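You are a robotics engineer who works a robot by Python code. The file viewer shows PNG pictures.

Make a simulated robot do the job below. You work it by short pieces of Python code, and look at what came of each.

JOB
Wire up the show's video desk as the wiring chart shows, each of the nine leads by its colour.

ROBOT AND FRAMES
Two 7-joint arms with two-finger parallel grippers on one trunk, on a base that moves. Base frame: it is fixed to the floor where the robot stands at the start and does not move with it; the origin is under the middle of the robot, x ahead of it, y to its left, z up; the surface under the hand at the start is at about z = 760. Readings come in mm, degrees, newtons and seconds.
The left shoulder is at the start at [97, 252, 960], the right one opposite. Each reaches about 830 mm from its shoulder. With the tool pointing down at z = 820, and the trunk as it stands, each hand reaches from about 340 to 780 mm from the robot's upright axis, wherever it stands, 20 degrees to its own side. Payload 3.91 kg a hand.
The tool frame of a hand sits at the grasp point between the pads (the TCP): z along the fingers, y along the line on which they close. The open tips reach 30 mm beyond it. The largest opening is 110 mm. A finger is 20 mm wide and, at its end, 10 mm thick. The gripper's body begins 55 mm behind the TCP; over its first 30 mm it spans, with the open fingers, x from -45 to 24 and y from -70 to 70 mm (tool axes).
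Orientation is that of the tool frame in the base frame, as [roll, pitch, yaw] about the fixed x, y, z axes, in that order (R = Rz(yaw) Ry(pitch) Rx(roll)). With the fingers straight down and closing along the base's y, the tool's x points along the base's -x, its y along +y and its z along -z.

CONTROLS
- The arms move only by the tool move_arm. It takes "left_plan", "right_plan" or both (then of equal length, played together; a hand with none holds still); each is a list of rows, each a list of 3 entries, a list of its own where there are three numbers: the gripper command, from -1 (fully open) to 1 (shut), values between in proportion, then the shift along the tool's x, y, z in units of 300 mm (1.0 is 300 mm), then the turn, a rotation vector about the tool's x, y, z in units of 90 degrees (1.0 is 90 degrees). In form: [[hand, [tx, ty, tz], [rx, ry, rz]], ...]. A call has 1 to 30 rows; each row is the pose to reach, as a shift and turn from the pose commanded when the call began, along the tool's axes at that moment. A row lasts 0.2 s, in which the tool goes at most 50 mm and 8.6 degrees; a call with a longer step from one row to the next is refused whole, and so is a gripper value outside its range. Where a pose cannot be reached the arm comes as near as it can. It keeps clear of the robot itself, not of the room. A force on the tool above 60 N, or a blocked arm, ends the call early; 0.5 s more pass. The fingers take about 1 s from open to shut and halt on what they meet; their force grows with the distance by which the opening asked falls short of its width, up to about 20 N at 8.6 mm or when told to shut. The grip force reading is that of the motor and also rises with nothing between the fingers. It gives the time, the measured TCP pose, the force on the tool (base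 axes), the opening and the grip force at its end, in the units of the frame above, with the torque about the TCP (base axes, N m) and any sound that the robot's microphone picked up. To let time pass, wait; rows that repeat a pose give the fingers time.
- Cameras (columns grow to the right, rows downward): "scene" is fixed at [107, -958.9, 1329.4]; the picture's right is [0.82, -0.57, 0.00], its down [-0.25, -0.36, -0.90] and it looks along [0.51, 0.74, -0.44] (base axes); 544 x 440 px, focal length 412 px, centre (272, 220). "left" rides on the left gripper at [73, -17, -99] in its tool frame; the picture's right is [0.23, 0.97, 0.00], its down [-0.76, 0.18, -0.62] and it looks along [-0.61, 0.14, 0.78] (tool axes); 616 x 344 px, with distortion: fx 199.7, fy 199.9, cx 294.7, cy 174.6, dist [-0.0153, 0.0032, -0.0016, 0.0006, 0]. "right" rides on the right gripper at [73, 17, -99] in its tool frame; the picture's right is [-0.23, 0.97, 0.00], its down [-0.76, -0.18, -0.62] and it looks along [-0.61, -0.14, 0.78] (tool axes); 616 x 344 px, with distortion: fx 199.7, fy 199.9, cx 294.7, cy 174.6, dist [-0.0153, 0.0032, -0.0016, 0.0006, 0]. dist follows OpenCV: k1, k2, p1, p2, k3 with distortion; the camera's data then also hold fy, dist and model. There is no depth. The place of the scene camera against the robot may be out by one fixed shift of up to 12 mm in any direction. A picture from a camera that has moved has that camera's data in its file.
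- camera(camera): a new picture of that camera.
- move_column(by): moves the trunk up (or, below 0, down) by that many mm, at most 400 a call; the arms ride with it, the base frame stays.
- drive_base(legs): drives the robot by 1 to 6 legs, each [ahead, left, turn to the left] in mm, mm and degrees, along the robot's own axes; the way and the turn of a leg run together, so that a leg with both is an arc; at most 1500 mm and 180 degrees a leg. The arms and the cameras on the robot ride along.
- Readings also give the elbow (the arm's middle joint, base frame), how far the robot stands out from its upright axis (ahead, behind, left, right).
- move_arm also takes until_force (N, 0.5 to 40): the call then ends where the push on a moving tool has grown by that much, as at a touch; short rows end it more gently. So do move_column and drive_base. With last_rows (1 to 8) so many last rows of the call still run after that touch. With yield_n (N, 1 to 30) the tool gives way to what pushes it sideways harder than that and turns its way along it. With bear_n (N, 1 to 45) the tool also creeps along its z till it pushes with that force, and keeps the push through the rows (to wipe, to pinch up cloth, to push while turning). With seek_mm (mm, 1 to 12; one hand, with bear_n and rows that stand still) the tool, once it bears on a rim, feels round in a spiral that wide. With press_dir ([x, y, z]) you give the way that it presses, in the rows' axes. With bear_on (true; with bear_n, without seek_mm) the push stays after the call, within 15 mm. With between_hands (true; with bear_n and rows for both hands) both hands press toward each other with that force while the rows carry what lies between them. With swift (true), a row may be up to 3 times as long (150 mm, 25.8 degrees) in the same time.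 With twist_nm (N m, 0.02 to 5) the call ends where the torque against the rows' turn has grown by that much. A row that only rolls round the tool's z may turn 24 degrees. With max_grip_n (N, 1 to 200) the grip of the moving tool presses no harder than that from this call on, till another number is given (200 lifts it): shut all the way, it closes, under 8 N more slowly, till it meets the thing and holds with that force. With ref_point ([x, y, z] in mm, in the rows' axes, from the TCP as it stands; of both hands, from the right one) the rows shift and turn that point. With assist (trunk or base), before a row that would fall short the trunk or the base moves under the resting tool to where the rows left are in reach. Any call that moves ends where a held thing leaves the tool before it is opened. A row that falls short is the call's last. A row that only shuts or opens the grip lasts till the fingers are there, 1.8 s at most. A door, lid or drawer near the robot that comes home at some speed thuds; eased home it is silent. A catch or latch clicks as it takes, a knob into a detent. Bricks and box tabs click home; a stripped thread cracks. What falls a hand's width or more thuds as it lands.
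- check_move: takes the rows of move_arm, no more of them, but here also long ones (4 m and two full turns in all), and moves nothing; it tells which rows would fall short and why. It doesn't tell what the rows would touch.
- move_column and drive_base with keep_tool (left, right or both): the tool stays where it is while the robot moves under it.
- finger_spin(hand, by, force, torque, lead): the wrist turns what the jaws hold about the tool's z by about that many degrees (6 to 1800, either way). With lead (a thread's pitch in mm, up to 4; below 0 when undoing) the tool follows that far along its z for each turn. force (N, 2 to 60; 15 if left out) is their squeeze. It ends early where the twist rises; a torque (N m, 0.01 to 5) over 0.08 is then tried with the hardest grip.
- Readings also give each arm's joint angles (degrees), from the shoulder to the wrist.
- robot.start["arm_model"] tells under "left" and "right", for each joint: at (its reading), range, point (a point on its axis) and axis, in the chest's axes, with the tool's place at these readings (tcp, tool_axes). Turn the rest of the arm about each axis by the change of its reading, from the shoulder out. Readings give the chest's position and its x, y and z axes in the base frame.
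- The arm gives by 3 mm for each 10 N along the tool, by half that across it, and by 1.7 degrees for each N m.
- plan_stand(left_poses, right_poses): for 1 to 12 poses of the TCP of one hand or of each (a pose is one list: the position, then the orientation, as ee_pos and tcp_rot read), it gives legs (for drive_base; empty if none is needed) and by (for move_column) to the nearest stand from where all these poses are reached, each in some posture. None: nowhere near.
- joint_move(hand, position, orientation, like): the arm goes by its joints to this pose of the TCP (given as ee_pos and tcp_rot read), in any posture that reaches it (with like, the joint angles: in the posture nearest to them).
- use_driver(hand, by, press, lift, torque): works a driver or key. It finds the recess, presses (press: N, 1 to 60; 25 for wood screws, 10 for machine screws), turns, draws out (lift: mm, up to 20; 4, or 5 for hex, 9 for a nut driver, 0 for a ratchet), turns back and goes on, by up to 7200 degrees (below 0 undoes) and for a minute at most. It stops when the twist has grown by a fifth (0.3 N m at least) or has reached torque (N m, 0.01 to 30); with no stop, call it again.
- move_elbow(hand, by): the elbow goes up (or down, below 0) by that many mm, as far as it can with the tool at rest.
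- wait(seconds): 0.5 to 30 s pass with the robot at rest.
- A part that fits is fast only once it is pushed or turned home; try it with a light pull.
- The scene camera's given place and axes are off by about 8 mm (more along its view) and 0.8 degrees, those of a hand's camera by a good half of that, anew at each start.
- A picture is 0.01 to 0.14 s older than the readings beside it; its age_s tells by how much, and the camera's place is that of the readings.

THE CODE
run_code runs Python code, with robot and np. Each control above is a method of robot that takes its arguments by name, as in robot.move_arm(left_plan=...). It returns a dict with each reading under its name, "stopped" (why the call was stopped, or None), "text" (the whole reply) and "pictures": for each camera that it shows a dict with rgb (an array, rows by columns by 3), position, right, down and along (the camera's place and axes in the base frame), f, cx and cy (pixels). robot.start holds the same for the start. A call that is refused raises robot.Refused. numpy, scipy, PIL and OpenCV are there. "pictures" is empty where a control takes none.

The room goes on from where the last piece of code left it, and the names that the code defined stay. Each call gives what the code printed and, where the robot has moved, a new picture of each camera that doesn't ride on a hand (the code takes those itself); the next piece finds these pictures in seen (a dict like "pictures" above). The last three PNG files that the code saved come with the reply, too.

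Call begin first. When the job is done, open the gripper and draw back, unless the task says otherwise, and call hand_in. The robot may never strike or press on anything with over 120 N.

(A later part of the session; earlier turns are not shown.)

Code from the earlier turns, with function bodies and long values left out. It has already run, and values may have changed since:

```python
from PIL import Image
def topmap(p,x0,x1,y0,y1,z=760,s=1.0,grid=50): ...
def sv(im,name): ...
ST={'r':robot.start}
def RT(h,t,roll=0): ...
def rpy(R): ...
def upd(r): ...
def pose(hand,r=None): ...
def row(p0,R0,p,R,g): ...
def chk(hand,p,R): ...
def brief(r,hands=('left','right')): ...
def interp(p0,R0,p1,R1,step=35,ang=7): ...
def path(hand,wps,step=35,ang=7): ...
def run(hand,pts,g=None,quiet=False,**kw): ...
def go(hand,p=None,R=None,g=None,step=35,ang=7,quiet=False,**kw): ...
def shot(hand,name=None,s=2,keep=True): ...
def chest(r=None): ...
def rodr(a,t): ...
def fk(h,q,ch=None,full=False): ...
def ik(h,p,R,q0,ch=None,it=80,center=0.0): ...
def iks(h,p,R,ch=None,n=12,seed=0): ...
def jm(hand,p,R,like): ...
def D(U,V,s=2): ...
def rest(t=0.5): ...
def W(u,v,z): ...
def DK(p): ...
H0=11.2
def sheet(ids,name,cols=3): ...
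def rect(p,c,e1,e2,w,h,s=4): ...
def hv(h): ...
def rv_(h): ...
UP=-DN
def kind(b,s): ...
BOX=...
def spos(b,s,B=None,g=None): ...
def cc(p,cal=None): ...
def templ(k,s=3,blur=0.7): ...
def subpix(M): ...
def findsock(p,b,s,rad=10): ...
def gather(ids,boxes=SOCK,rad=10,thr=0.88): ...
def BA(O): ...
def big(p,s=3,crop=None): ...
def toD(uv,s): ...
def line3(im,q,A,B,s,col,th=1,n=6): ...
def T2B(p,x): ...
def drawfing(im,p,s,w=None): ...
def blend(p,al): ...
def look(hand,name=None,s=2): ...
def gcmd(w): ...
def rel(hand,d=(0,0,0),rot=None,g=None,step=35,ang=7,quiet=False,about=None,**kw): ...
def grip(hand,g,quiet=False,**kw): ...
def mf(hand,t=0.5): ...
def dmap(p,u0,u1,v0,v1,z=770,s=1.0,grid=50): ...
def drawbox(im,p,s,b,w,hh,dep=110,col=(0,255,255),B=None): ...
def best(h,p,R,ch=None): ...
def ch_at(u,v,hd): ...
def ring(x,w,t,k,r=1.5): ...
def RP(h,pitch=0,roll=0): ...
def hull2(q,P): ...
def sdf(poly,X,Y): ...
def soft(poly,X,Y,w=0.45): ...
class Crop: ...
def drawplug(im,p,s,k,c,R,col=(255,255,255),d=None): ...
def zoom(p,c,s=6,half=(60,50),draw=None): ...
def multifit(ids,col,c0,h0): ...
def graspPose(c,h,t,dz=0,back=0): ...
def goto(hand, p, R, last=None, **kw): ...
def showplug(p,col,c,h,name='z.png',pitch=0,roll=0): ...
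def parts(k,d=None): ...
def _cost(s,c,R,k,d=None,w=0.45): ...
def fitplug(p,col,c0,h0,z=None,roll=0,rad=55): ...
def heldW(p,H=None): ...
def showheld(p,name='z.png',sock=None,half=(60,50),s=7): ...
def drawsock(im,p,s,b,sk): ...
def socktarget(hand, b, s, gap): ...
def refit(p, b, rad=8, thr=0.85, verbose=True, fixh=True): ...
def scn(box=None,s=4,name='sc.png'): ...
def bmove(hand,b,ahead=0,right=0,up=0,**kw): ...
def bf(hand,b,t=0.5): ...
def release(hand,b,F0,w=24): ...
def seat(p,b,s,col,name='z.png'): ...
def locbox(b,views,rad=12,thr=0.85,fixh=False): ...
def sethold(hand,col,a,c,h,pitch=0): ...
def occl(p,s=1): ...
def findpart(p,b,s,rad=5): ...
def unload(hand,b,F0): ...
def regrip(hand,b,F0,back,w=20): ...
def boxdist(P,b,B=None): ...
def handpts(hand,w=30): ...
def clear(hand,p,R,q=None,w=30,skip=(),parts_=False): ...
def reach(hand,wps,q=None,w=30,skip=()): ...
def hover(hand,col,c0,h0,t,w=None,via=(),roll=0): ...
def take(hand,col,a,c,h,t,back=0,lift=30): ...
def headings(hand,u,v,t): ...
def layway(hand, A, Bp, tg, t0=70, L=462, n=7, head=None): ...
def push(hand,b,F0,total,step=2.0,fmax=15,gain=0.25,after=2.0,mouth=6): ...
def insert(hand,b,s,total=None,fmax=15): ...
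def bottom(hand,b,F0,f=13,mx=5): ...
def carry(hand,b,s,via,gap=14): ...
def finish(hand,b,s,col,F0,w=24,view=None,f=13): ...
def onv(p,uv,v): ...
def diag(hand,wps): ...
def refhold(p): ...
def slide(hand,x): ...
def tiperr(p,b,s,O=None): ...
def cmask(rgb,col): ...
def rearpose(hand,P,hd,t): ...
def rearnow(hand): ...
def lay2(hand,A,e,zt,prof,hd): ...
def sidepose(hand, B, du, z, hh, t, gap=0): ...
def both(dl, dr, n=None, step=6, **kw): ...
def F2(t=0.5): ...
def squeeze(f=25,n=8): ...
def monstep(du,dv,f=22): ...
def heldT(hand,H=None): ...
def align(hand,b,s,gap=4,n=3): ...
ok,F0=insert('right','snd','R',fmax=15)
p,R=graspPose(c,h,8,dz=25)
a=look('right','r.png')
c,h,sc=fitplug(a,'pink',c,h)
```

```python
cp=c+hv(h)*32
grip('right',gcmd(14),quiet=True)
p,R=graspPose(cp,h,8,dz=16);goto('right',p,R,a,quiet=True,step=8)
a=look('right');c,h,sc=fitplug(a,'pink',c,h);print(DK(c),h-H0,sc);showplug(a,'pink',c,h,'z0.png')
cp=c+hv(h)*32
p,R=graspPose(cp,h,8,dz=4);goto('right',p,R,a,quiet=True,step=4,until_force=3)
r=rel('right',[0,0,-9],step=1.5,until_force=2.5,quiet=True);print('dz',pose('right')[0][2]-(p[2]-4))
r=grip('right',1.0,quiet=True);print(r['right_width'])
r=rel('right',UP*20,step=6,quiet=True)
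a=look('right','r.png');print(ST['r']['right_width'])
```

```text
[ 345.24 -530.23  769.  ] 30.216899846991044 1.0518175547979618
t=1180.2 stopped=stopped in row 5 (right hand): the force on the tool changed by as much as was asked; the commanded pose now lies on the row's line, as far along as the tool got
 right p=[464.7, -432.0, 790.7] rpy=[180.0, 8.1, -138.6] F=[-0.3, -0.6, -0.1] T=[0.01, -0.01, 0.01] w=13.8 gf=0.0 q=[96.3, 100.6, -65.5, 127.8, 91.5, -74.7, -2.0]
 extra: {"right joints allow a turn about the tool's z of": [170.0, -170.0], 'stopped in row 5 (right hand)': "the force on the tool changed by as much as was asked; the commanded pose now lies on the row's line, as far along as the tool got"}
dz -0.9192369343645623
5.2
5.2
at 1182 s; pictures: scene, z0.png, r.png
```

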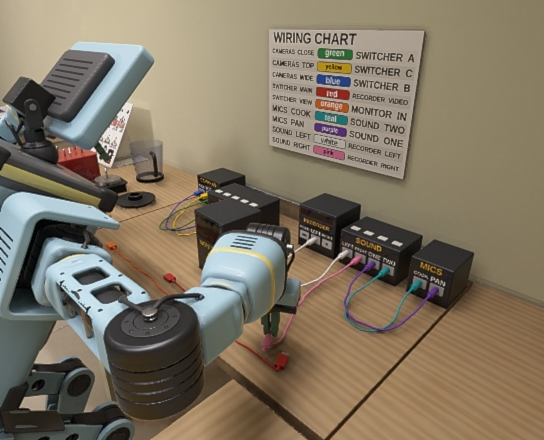

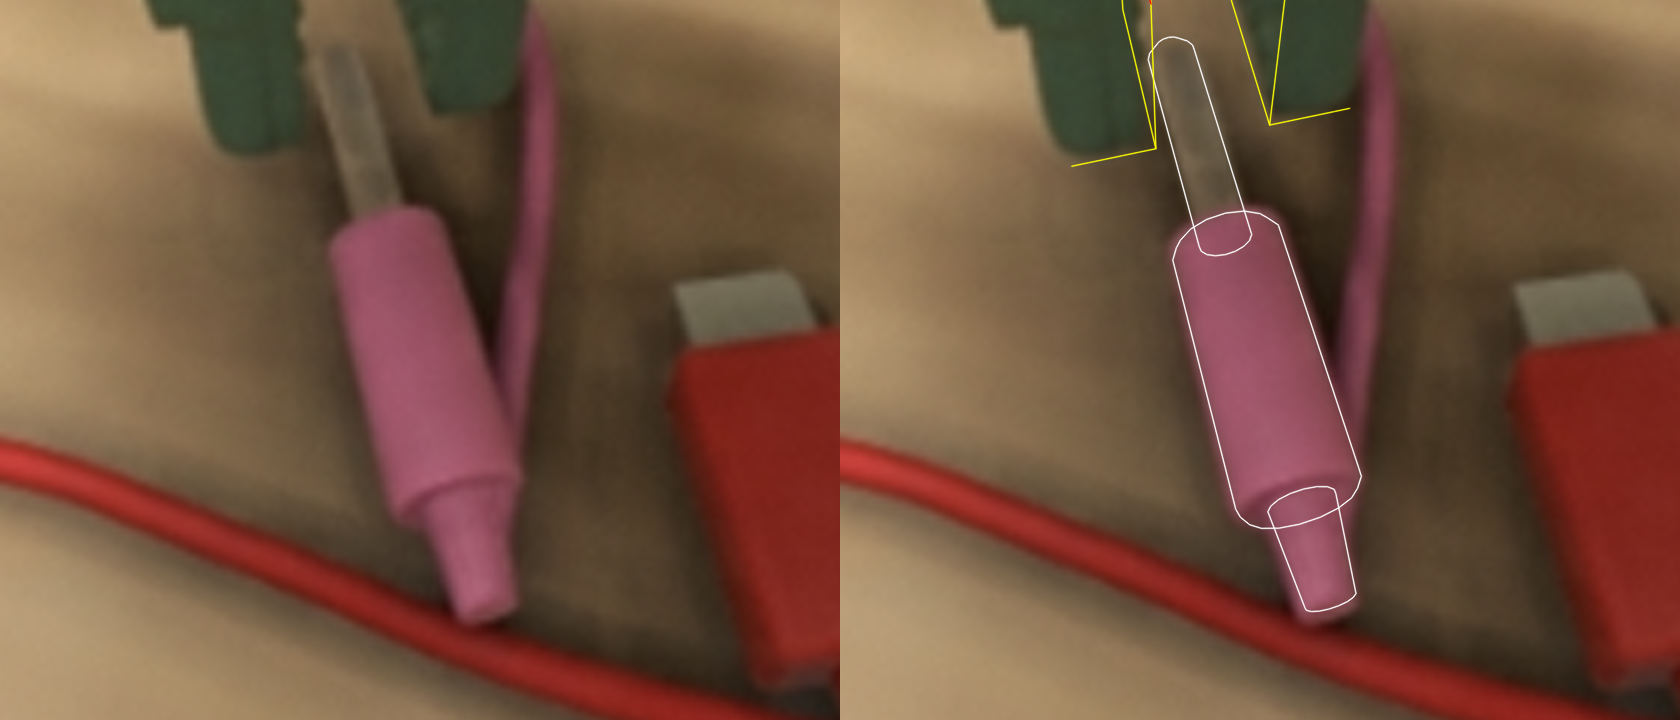

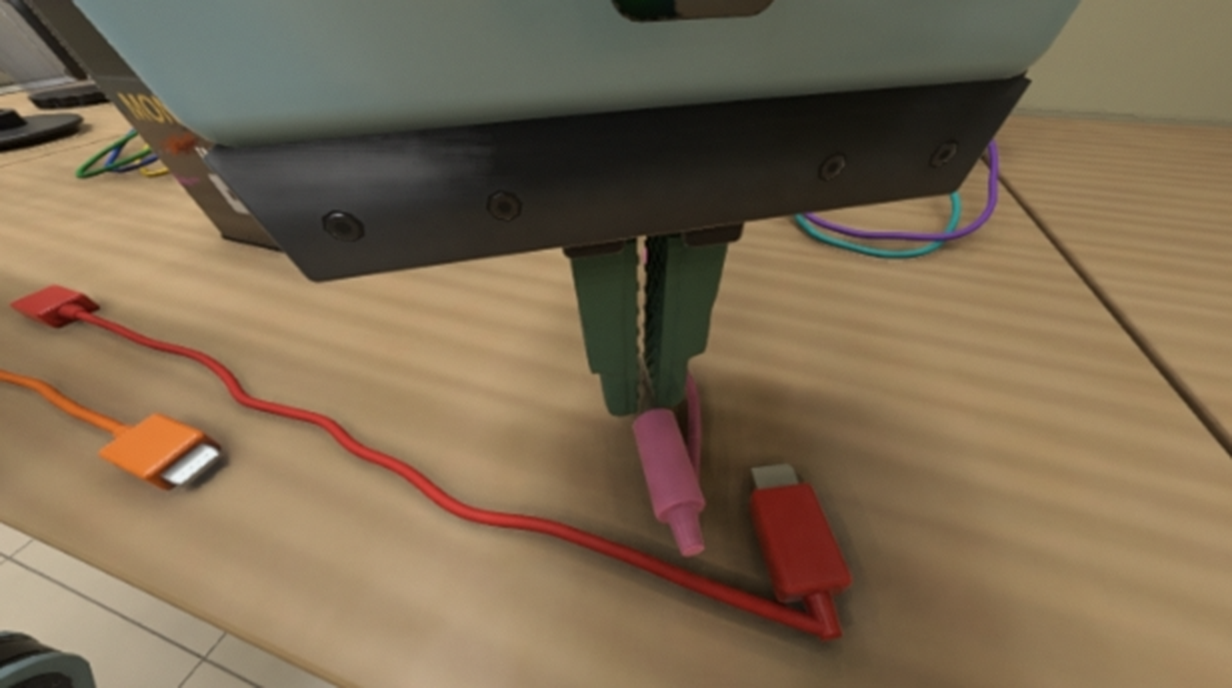

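```python
hb=H0+110
cp=W(365,-690,769)+hv(hb)*56
pe,Re=graspPose(cp,hb,8,dz=6)
Wp=[(W(385,-530,850),RT(H0+50,8)),(W(370,-600,850),RT(H0+90,8)),(pe+UP*25,Re),(pe,Re)]
if reach('right',Wp,w=6):
    r=run('right',path('right',Wp,step=10,ang=4),quiet=True)
    r=rel('right',[0,0,-10],step=1.5,until_force=2.5,quiet=True)
    grip('right',gcmd(18),quiet=True);rest(1.0)
    a=look('right','r0.png');c,h,sc=fitplug(a,'pink',cp-hv(hb)*32,hb);print(DK(c),h-H0,sc)
    r=rel('right',UP*30,step=8,quiet=True)
    a=look('right','r.png');c,h,sc=fitplug(a,'pink',c,h);print(DK(c),h-H0,sc)
```

```text
reach err 0.0 margin 18.4 clear (162.6, 'mon', 'hand[-45  54 -57]') [ 377. -520.  824.] q [  92.  104.  -64.  105.  104.  -83. -109.]
t=1189.5 stopped=stopped in row 7 (right hand): the force on the tool changed by as much as was asked; the commanded pose now lies on the row's line, as far along as the tool got
 right p=[463.4, -560.3, 790.3] rpy=[180.0, 8.0, -58.9] F=[-0.3, 0.0, 0.9] T=[0.03, 0.0, 0.01] w=5.2 gf=19.8 q=[95.4, 104.0, -67.3, 104.8, 102.7, -83.5, -109.0]
 extra: {"right joints allow a turn about the tool's z of": [280.0, -60.0], 'stopped in row 7 (right hand)': "the force on the tool changed by as much as was asked; the commanded pose now lies on the row's line, as far along as the tool got"}
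[ 361.51 -666.54  769.  ] 111.97975115169812 0.986162993081207
[ 361.88 -666.42  769.  ] 112.57202668753489 0.9937764653537061
at 1193 s; pictures: scene, r0.png, r.png
```

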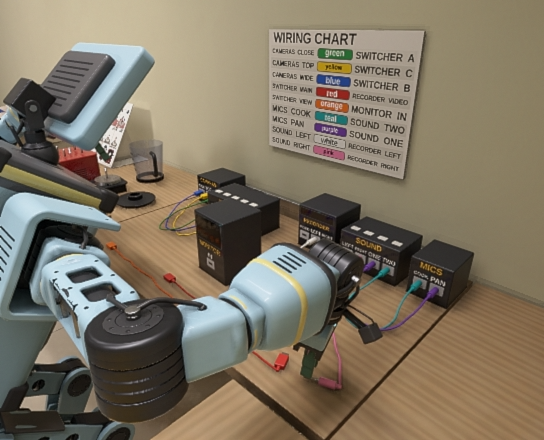

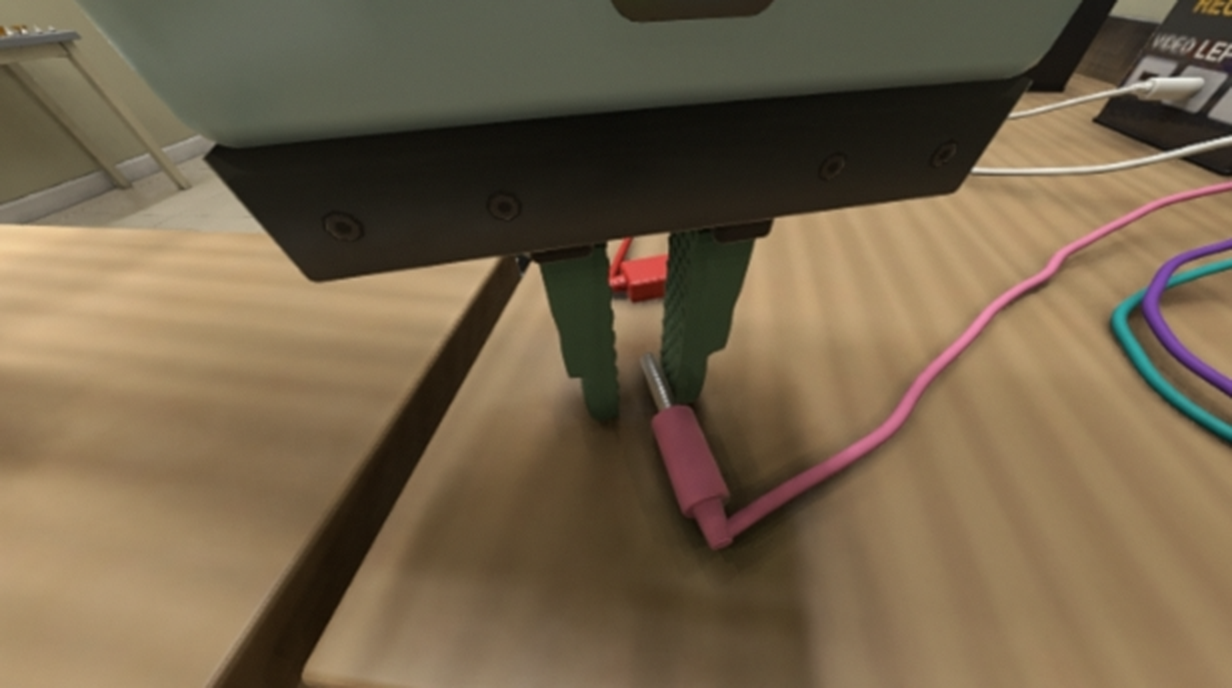

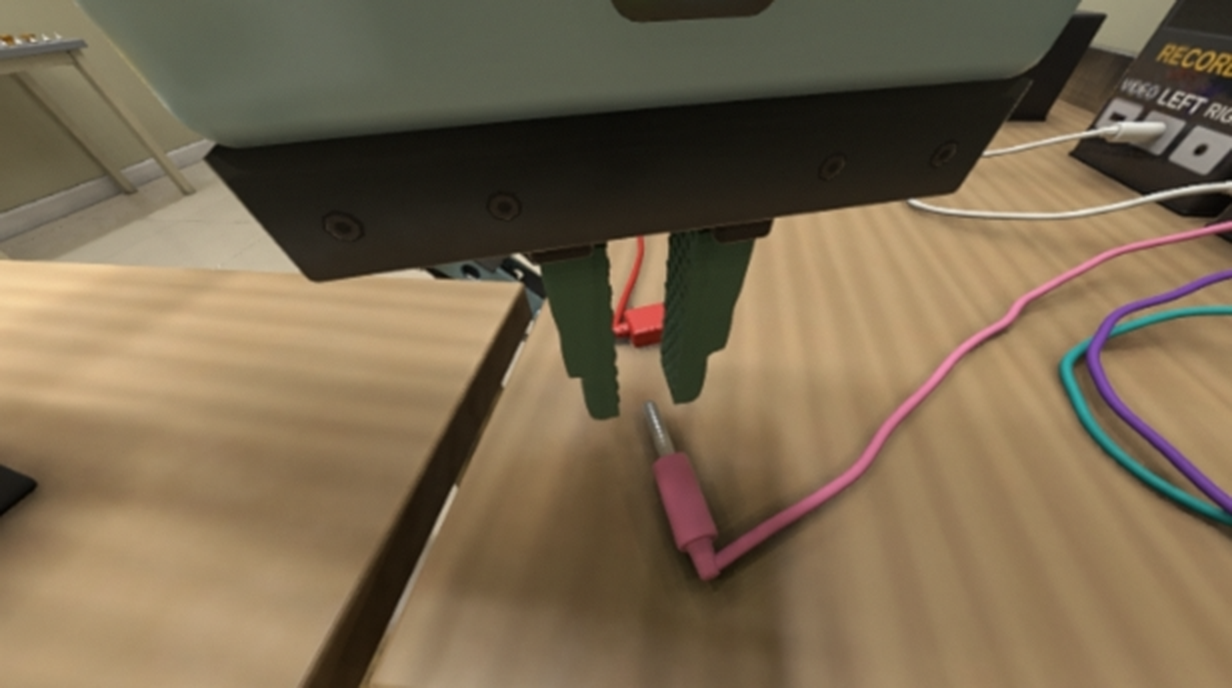

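```python
a,c,h=hover('right','pink',c,h,21,w=22)
if a is not None and ST['r']['right_ee_pos'][2]<815:
    a=take('right','pink',a,c+hv(h)*0.5,h,21,back=1,lift=25);x=refhold(a);sv(showheld(a,None),'z0.png')
    if 11<ST['r']['right_width']<14:
        a=carry('right','rec','R',[(W(410,-590,870),RT(H0+85,21)),(W(460,-500,960),RT(H0+45,25)),(W(560,-430,970),RT(H0+15,25)),(W(620,-400,890),RT(H0+5,21))])
```

```text
reach err 0.0 margin 11.2 clear (285.5, 'mic', 'hand[  24  -56 -130]') [ 365. -673.  792.] q [  90.   95.  -61.   84.  111.  -95. -124.]
fit [ 362.82 -666.21  769.  ] h 122.7 sc 0.93
reach err 0.0 margin 14.3 clear (285.5, 'mic', 'hand[  24  -56 -130]') [ 366. -673.  792.] q [  92.   95.  -62.   84.  111.  -95. -123.]
fit [ 363.29 -667.13  769.  ] h 123.0 sc 0.87
touch True dz -0.3
in tool [-0.83 -0.03 25.12] dh 0.8 ahead 9.8
width 12.6
width 12.6
slide in hand -1.5
reach err 0.0 margin 16.6 clear (11.5, 'rec', 'hand[-10   8  27]') [ 691. -385.  823.] q [118.  44. -74.  79.  70. -80.  33.]
(array([15.77,  0.66, -0.67]), array([-0.09, -0.09, -0.14]), 1) width 12.6
at 1211 s; pictures: scene, z0.png, r.png, z.png
```

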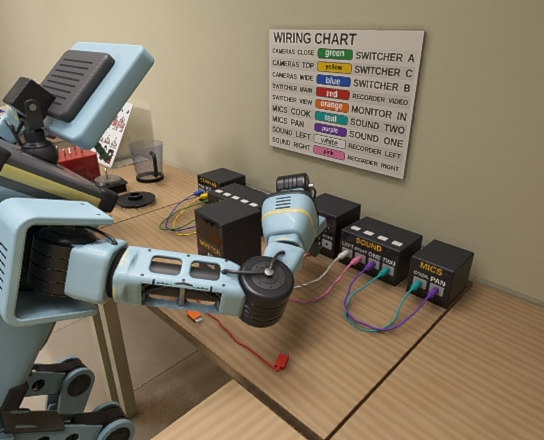

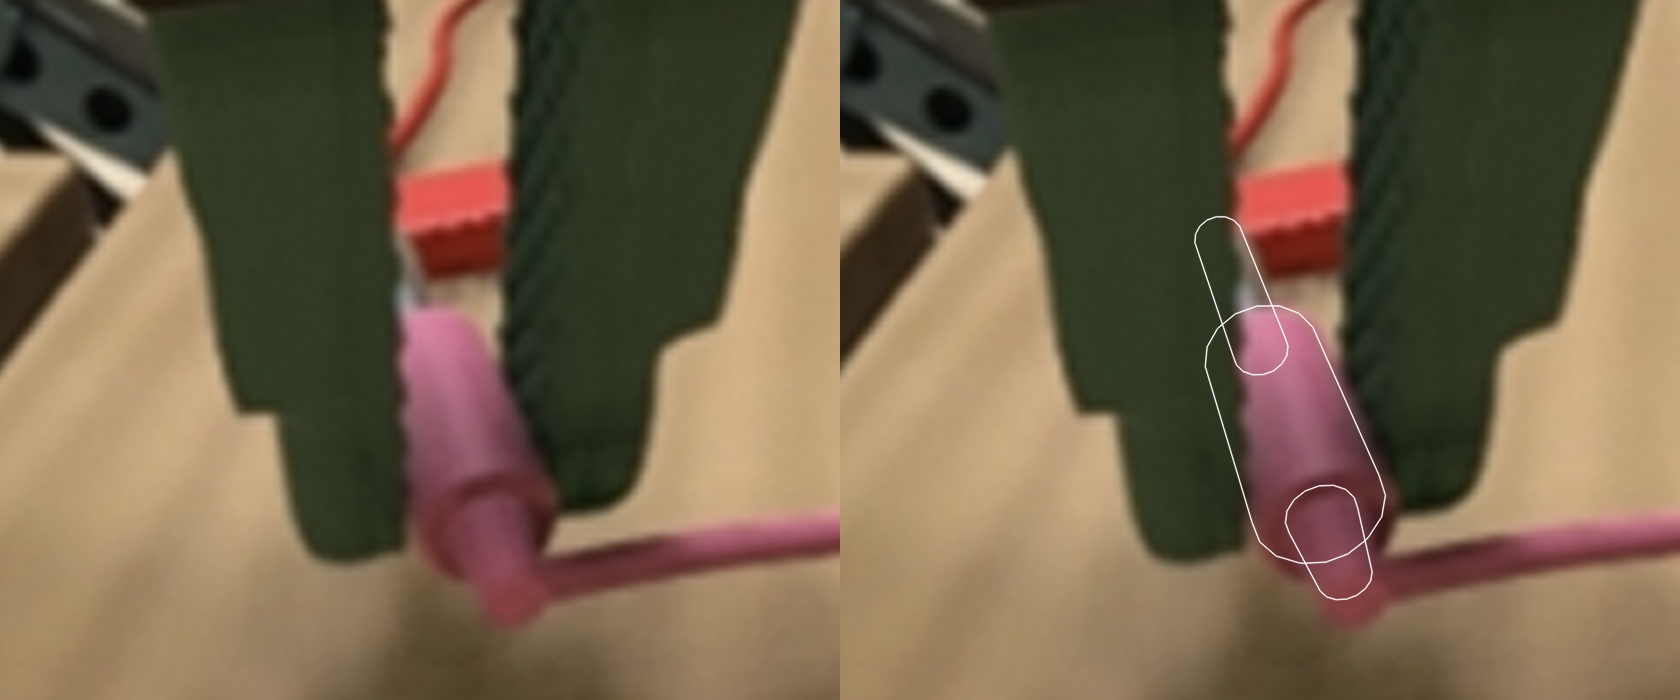

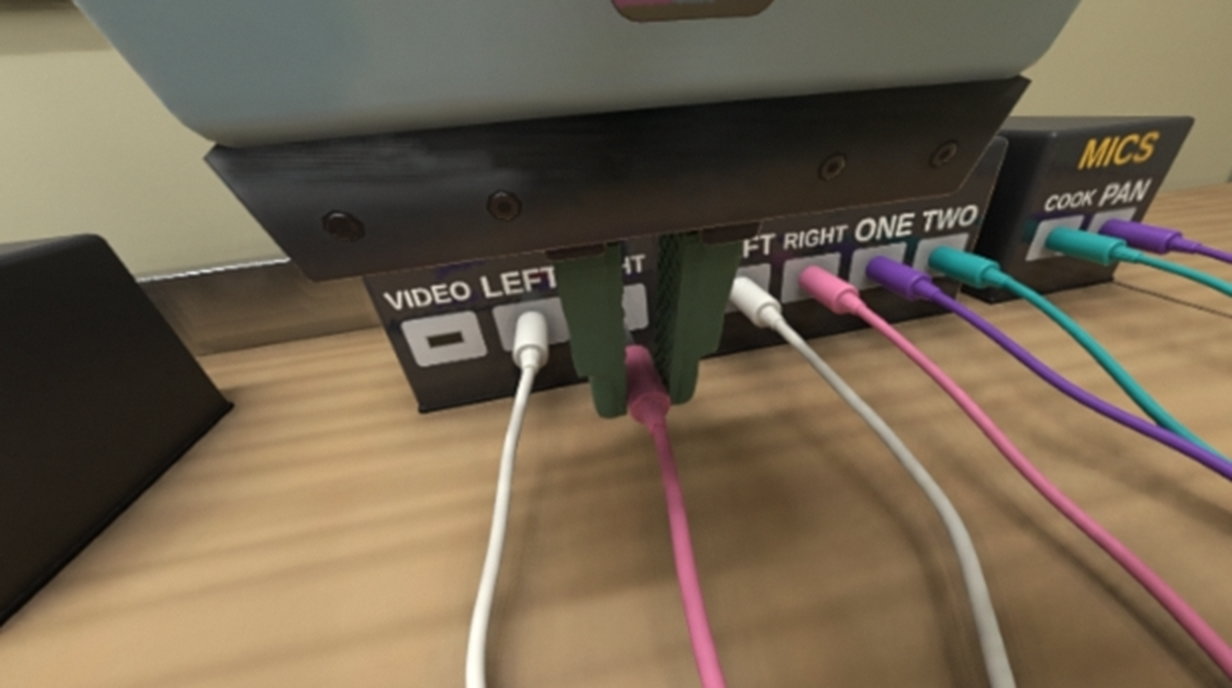

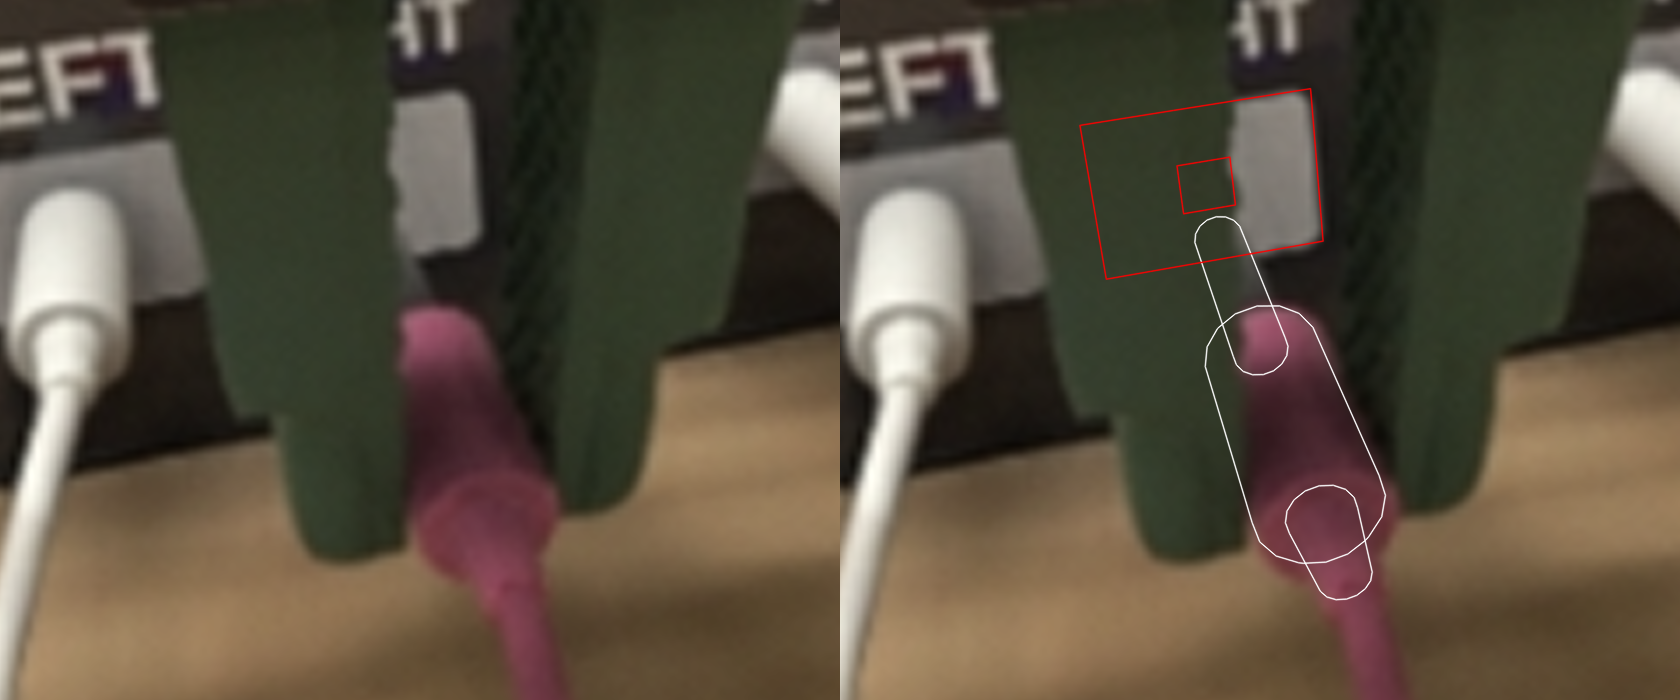

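```python
slide('right',-1.0)
ok,F0=insert('right','rec','R',fmax=15)
if ok:
    a=finish('right','rec','R','pink',F0,w=24,view=(spos('rec','R')-hv(H0)*80+UP*110+rv_(H0)*15,RT(H0+12,15)));locbox('rec',[a],fixh=True)
    Wp=[(W(540,-470,970),RT(H0+40,12)),(W(420,-520,950),RT(H0+85,3))]
    if reach('right',Wp,w=100):
        r=run('right',path('right',Wp),g=-1,quiet=True)
        b=look('right');sv(dmap(b,270,720,-680,-200,z=768,s=2.2),'m1.png')
```

```text
err [16.74  0.61 -0.72] ang [-0.09 -0.09 -0.13] plates 1
err [ 1.74 -0.96  0.03] ang [0.26 0.24 0.29] plates 1
err [ 4.7  -0.47 -0.26] ang [0.19 0.27 0.33] plates 1
at mouth (array([-1.56, -0.79, -0.53]), array([0.19, 0.29, 0.28]), 1)
2/0.6:(-1.6 -1.2 -0.4)  4/2.3:(0.7 -1.7 -0.9)  6/6.1:(-0.0 -1.2 -0.3)  8/8.6:(0.4 -0.4 -0.2)  10/9.1:(-1.4 -0.0 -0.5)  12/9.4:(-3.0 -0.1 -0.7)  14/12.8:(-2.5 -1.4 -0.4)  16/14.6:(-2.4 -0.2 -0.7)  18/16.2:(-3.9 -0.0 1.2)  20/16.9:(-5.2 -0.4 -0.5)  22/18.2:(-9.3 1.0 1.0)  23/18.6:(-10.8 0.1 0.8)  24/20.8:(-8.5 0.6 -0.4)  26/22.4:(-8.8 0.4 -0.2)  28/25.0:(-8.6 0.8 1.5)  30/25.1:(-8.2 -0.7 0.1)  32/29.4:(-8.6 -0.0 1.0)['snap']  34/29.1:(-11.4 -0.2 0.6)
width 12.8 snap 32.0
tip (array([-30.56,   0.63,  -0.2 ]), array([ 0.09, -0.6 ,  0.25]), 1)
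bottom ['-11.0', '-11.1', '-14.1']
before opening [-3.54  0.48 -0.29]
reach err 0.0 margin 16.0 clear (40.0, 'snd', 'hand[-10 -60  27]') [ 661. -389.  893.] q [121.  47. -62.  82.  77. -99.  19.]
rec no plates
reach err 0.0 margin 2.6 clear (61.2, 'mon', 'hand[ 10  69 -30]') [ 628. -411.  918.] q [ 137.   82.  -74.  109.  103. -112.  -55.]
at 1247 s; pictures: scene, r.png, z.png, m1.png
```

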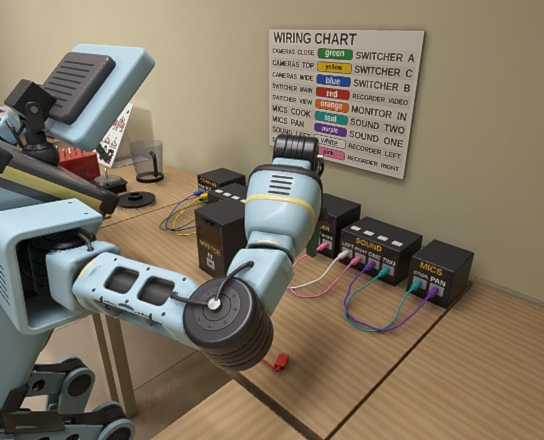

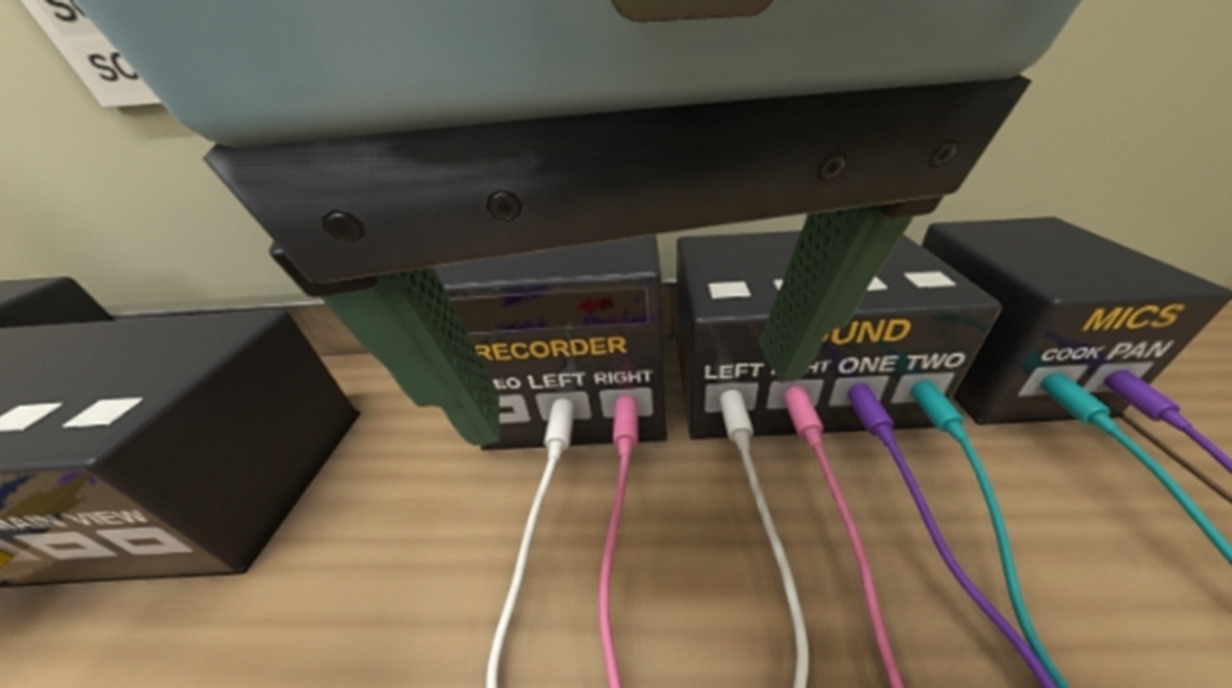

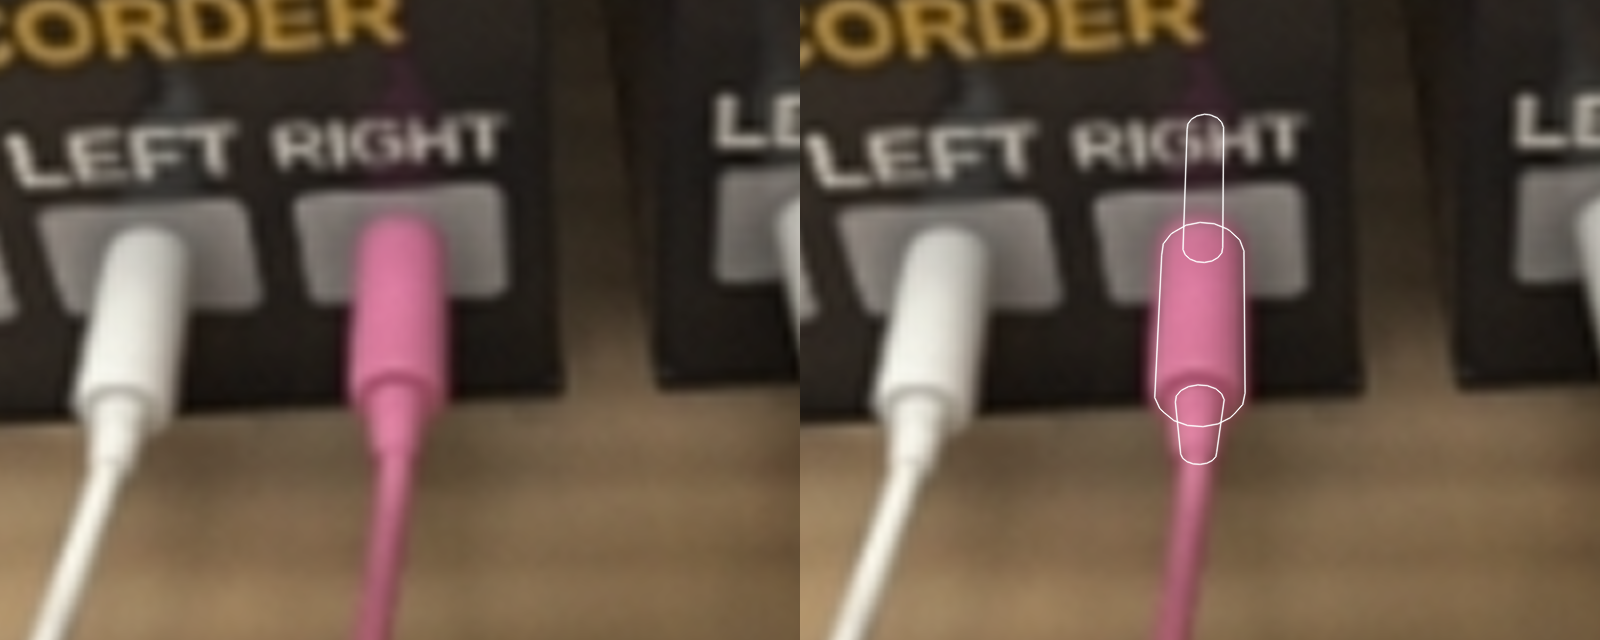

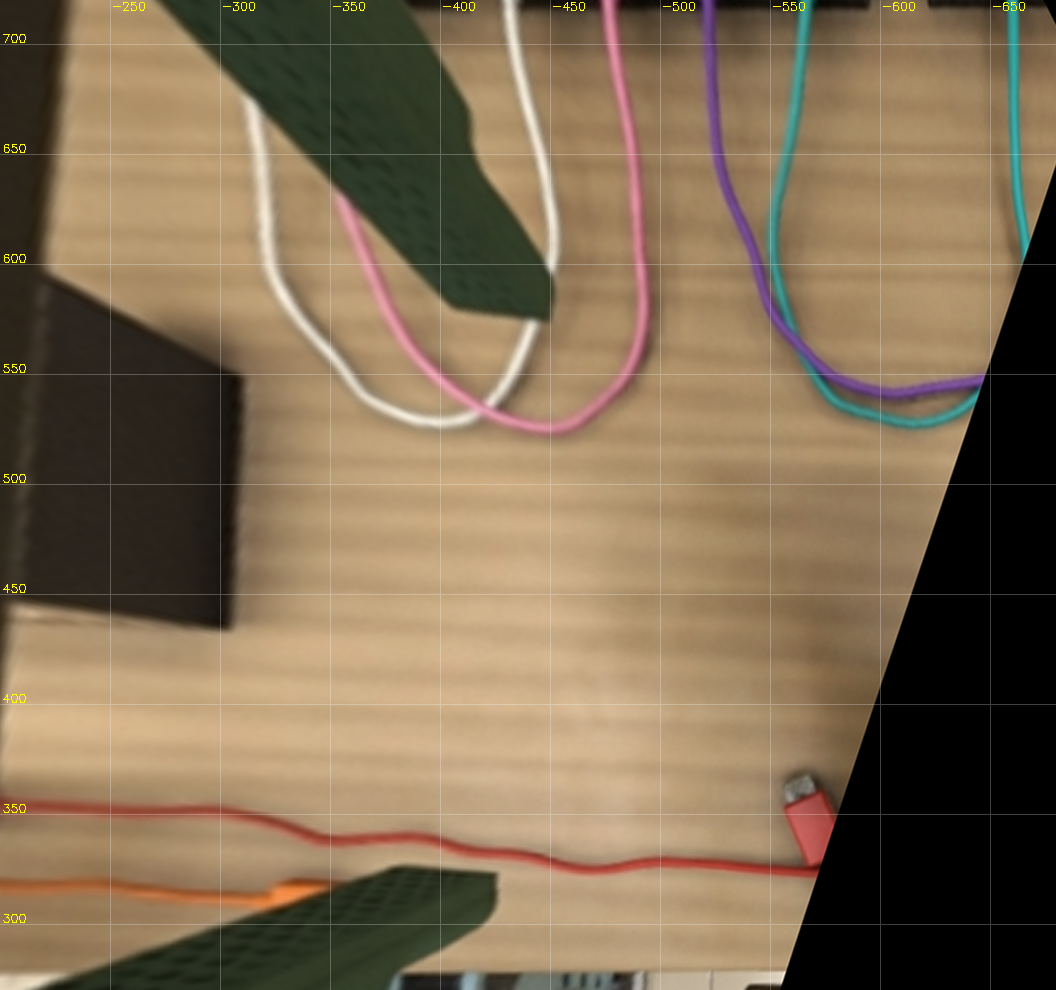

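```python
BOX['mon']=np.r_[W(437,-244,0)[:2],H0-2]
SQ={'left':(60,45),'right':(55,48)}
Bm=BOX['mon'].copy();Bt=Bm.copy();Bt[:2]+=W(-27,0,0)[:2]
ok=True;WP={}
for hand,sg in(('left',1),('right',-1)):
    p,R=sidepose(hand,Bm,55,825,*SQ[hand],gap=16)
    WP[hand]=[(p+UP*110-rv_(H0)*sg*90,RT(H0-sg*SQ[hand][0],35)),(p+UP*15-rv_(H0)*sg*30,R),(p,R)]
    pe,Re=sidepose(hand,Bt,55,825,*SQ[hand],gap=16)
    ok&=reach(hand,WP[hand]+[(pe,Re)],w=0)
if ok:
    for hand in('right','left'):
        grip(hand,1.0,quiet=True)
        r=run(hand,path(hand,WP[hand][:2]),quiet=True)
        r=run(hand,path(hand,WP[hand][2:],step=10),until_force=5)
    a=look('left');b=look('right')
    ims=[]
    for x in(a,b):
        im=big(x,2);drawbox(im,x,2,'mon',120,165,117);ims.append(im)
    sv(np.vstack(ims),'r.png')
```

```text
reach err 0.0 margin 11.8 clear (15.7, 'mon', 'hand[-10 -10  27]') [ 464. -142.  838.] q [114.  21. -80. 119.  56. -64.  38.]
reach err 0.0 margin 3.3 clear (16.6, 'mon', 'hand[-10  10  27]') [ 481. -350.  836.] q [102.  90. -70. 132.  99. -40. -16.]
t=1253.0 stopped=None
 right p=[539.2, -250.9, 835.2] rpy=[-179.7, 47.8, -115.3] F=[0.0, -0.3, 0.3] T=[0.01, -0.01, 0.0] w=0.3 gf=14.7 q=[96.6, 85.1, -62.9, 127.0, 99.1, -42.7, -17.6]
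 extra: {"right joints allow a turn about the tool's z of": [190.0, -150.0]}
t=1258.1 stopped=None
 left p=[508.1, -43.7, 838.0] rpy=[-179.8, 45.2, 129.1] F=[-1.2, -0.6, -0.1] T=[-0.04, 0.02, -0.02] w=0.0 gf=14.0 q=[112.8, 20.8, -78.0, 114.4, 58.1, -62.3, 32.7]
 extra: {"left joints allow a turn about the tool's z of": [300.0, -180.0]}
at 1259 s; pictures: scene, r.png
```

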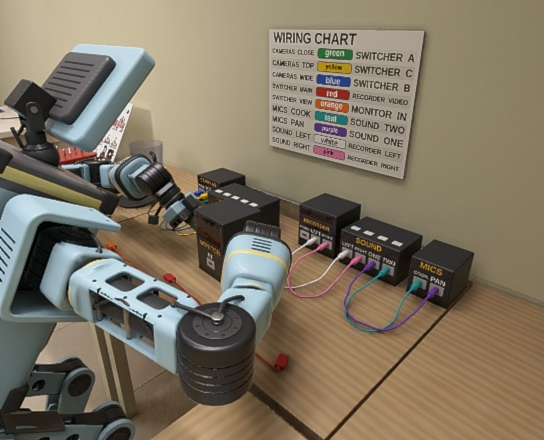

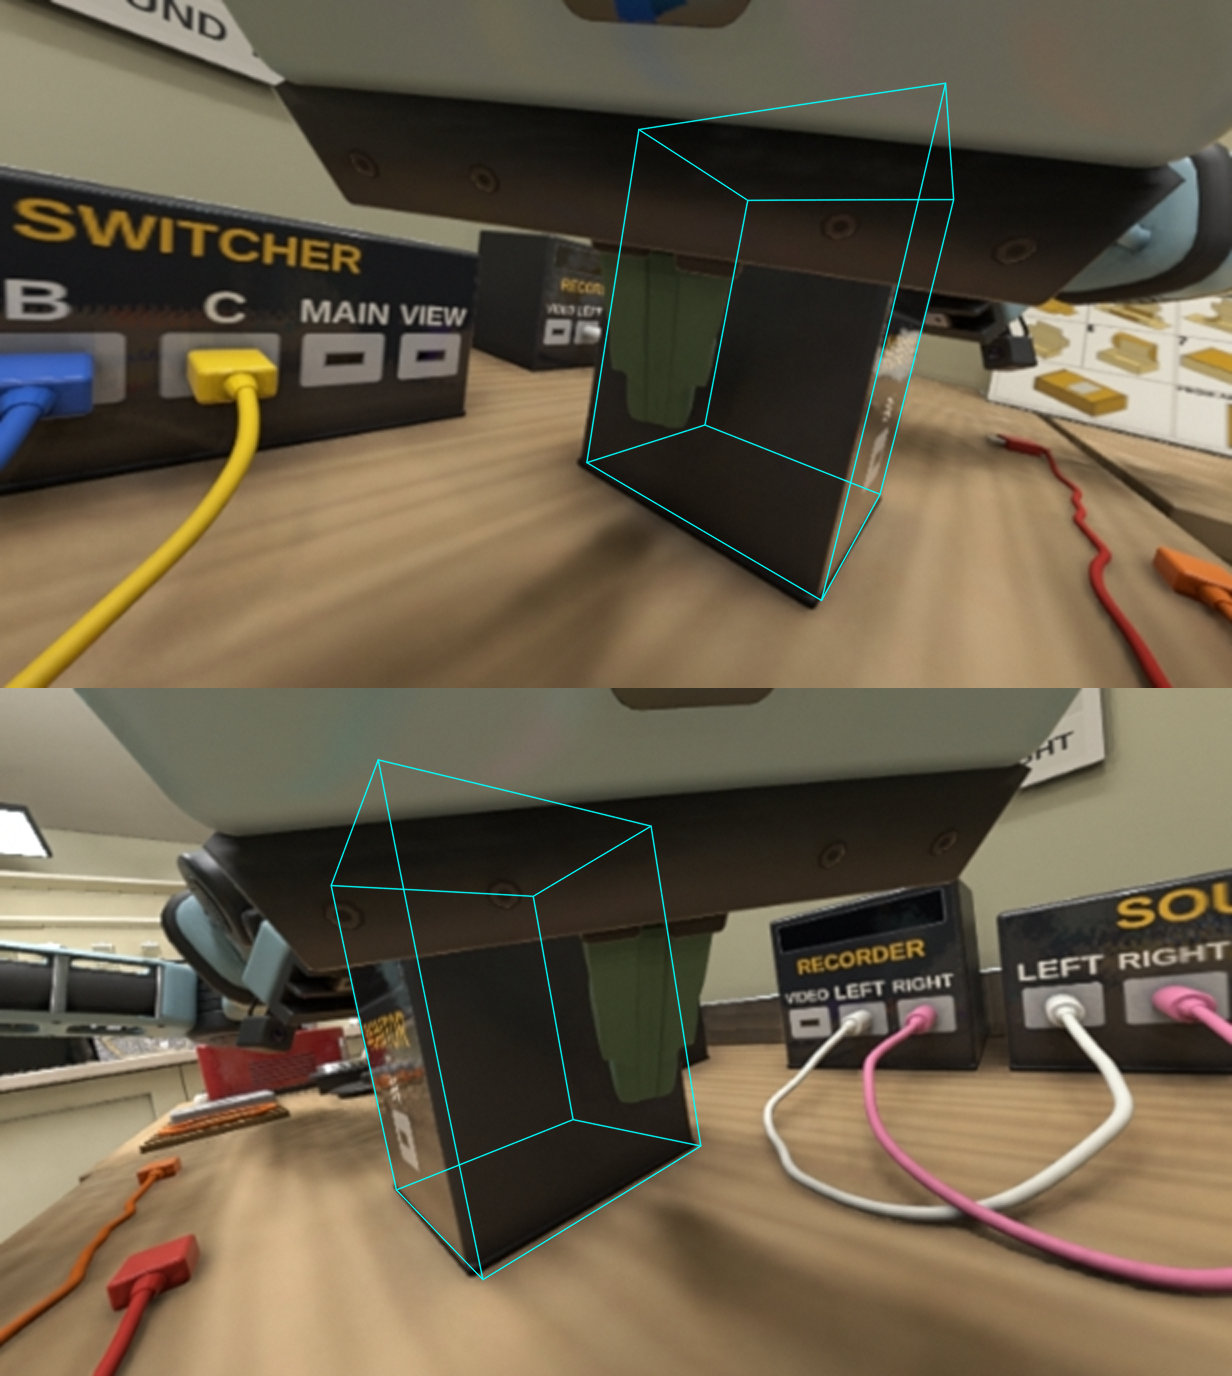

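```python
BOX['mon']=np.r_[W(436,-240.5,0)[:2],H0-1.5]
FL0,FR0=F2(1.0)
for hand,sg in(('left',1),('right',-1)):
    p0=pose(hand)[0]
    r=rel(hand,rv_(H0)*sg*27,step=1.5,until_force=3.5,quiet=True);print(hand,DK(pose(hand)[0]-p0),bool(r['stopped']))
squeeze(22,n=9)
p0=pose('left')[0]
for k in range(2):
    both((-15,0,0),(-15,0,0),step=4)
    FL,FR=F2();print('L',(FL-FL0).round(1),'R',(FR-FR0).round(1),DK(pose('left')[0]),DK(pose('right')[0]))
both((3,0,0),(3,0,0),step=2)
both((0,18,0),(0,-18,0),step=4)
BOX['mon'][:2]+=W(-27,0,0)[:2]
a=look('left');b=look('right')
ims=[]
for x in(a,b):
    im=big(x,2);drawbox(im,x,2,'mon',120,165,117);ims.append(im)
sv(np.vstack(ims),'r.png')
```

```text
t=1262.7 stopped=stopped in row 10 (left hand): the force on the tool changed by as much as was asked; the commanded pose now lies on the row's line, as far along as the tool got
 left p=[509.4, -54.5, 837.5] rpy=[-179.8, 45.2, 129.1] F=[-1.0, 1.5, 0.8] T=[-0.03, 0.02, 0.04] w=0.0 gf=14.5 q=[113.5, 18.9, -78.8, 112.9, 57.7, -62.0, 33.6]
 extra: {"left joints allow a turn about the tool's z of": [300.0, -180.0], 'stopped in row 10 (left hand)': "the force on the tool changed by as much as was asked; the commanded pose now lies on the row's line, as far along as the tool got"}
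left [ -0.78 -11.16  -0.8 ] True
t=1266.6 stopped=stopped in row 17 (right hand): the force on the tool changed by as much as was asked; the commanded pose now lies on the row's line, as far along as the tool got
 right p=[535.1, -229.5, 835.6] rpy=[-179.6, 47.8, -115.2] F=[0.9, -0.7, -0.2] T=[-0.03, -0.01, 0.02] w=0.3 gf=14.3 q=[97.0, 82.2, -63.1, 128.8, 93.5, -43.3, -11.1]
 extra: {"right joints allow a turn about the tool's z of": [180.0, -160.0], 'stopped in row 17 (right hand)': "the force on the tool changed by as much as was asked; the commanded pose now lies on the row's line, as far along as the tool got"}
right [ 0.08 21.49  0.2 ] True
L [-0.   0.4  0.3] R [ 0.  -0.1 -0.5]
L [-2.5  5.7  0.2] R [ 0.  -3.5 -0.2]
L [-2.3 11.3  0.9] R [ 1.2 -8.6 -0.6]
L [-4.5 16.7  0.9] R [ -0.6 -13.6  -0.7]
L [-4.1 18.4  1.1] R [  0.  -14.9  -0.9]
L [-3.7 18.9  1.2] R [ -1.4 -16.6  -1.1]
L [-4.2 21.4  1.5] R [ -1.8 -17.7  -1.2]
L [ 7.4 17.4  1.7] R [  3.5 -17.3   0. ] [ 480.13 -153.99  838.8 ] [ 467.84 -330.36  835.3 ]
L [ 7.2 17.   1.6] R [  2.9 -17.5  -1.6] [ 465.66 -154.49  839.5 ] [ 452.78 -327.69  836.4 ]
at 1279 s; pictures: scene, r.png
```

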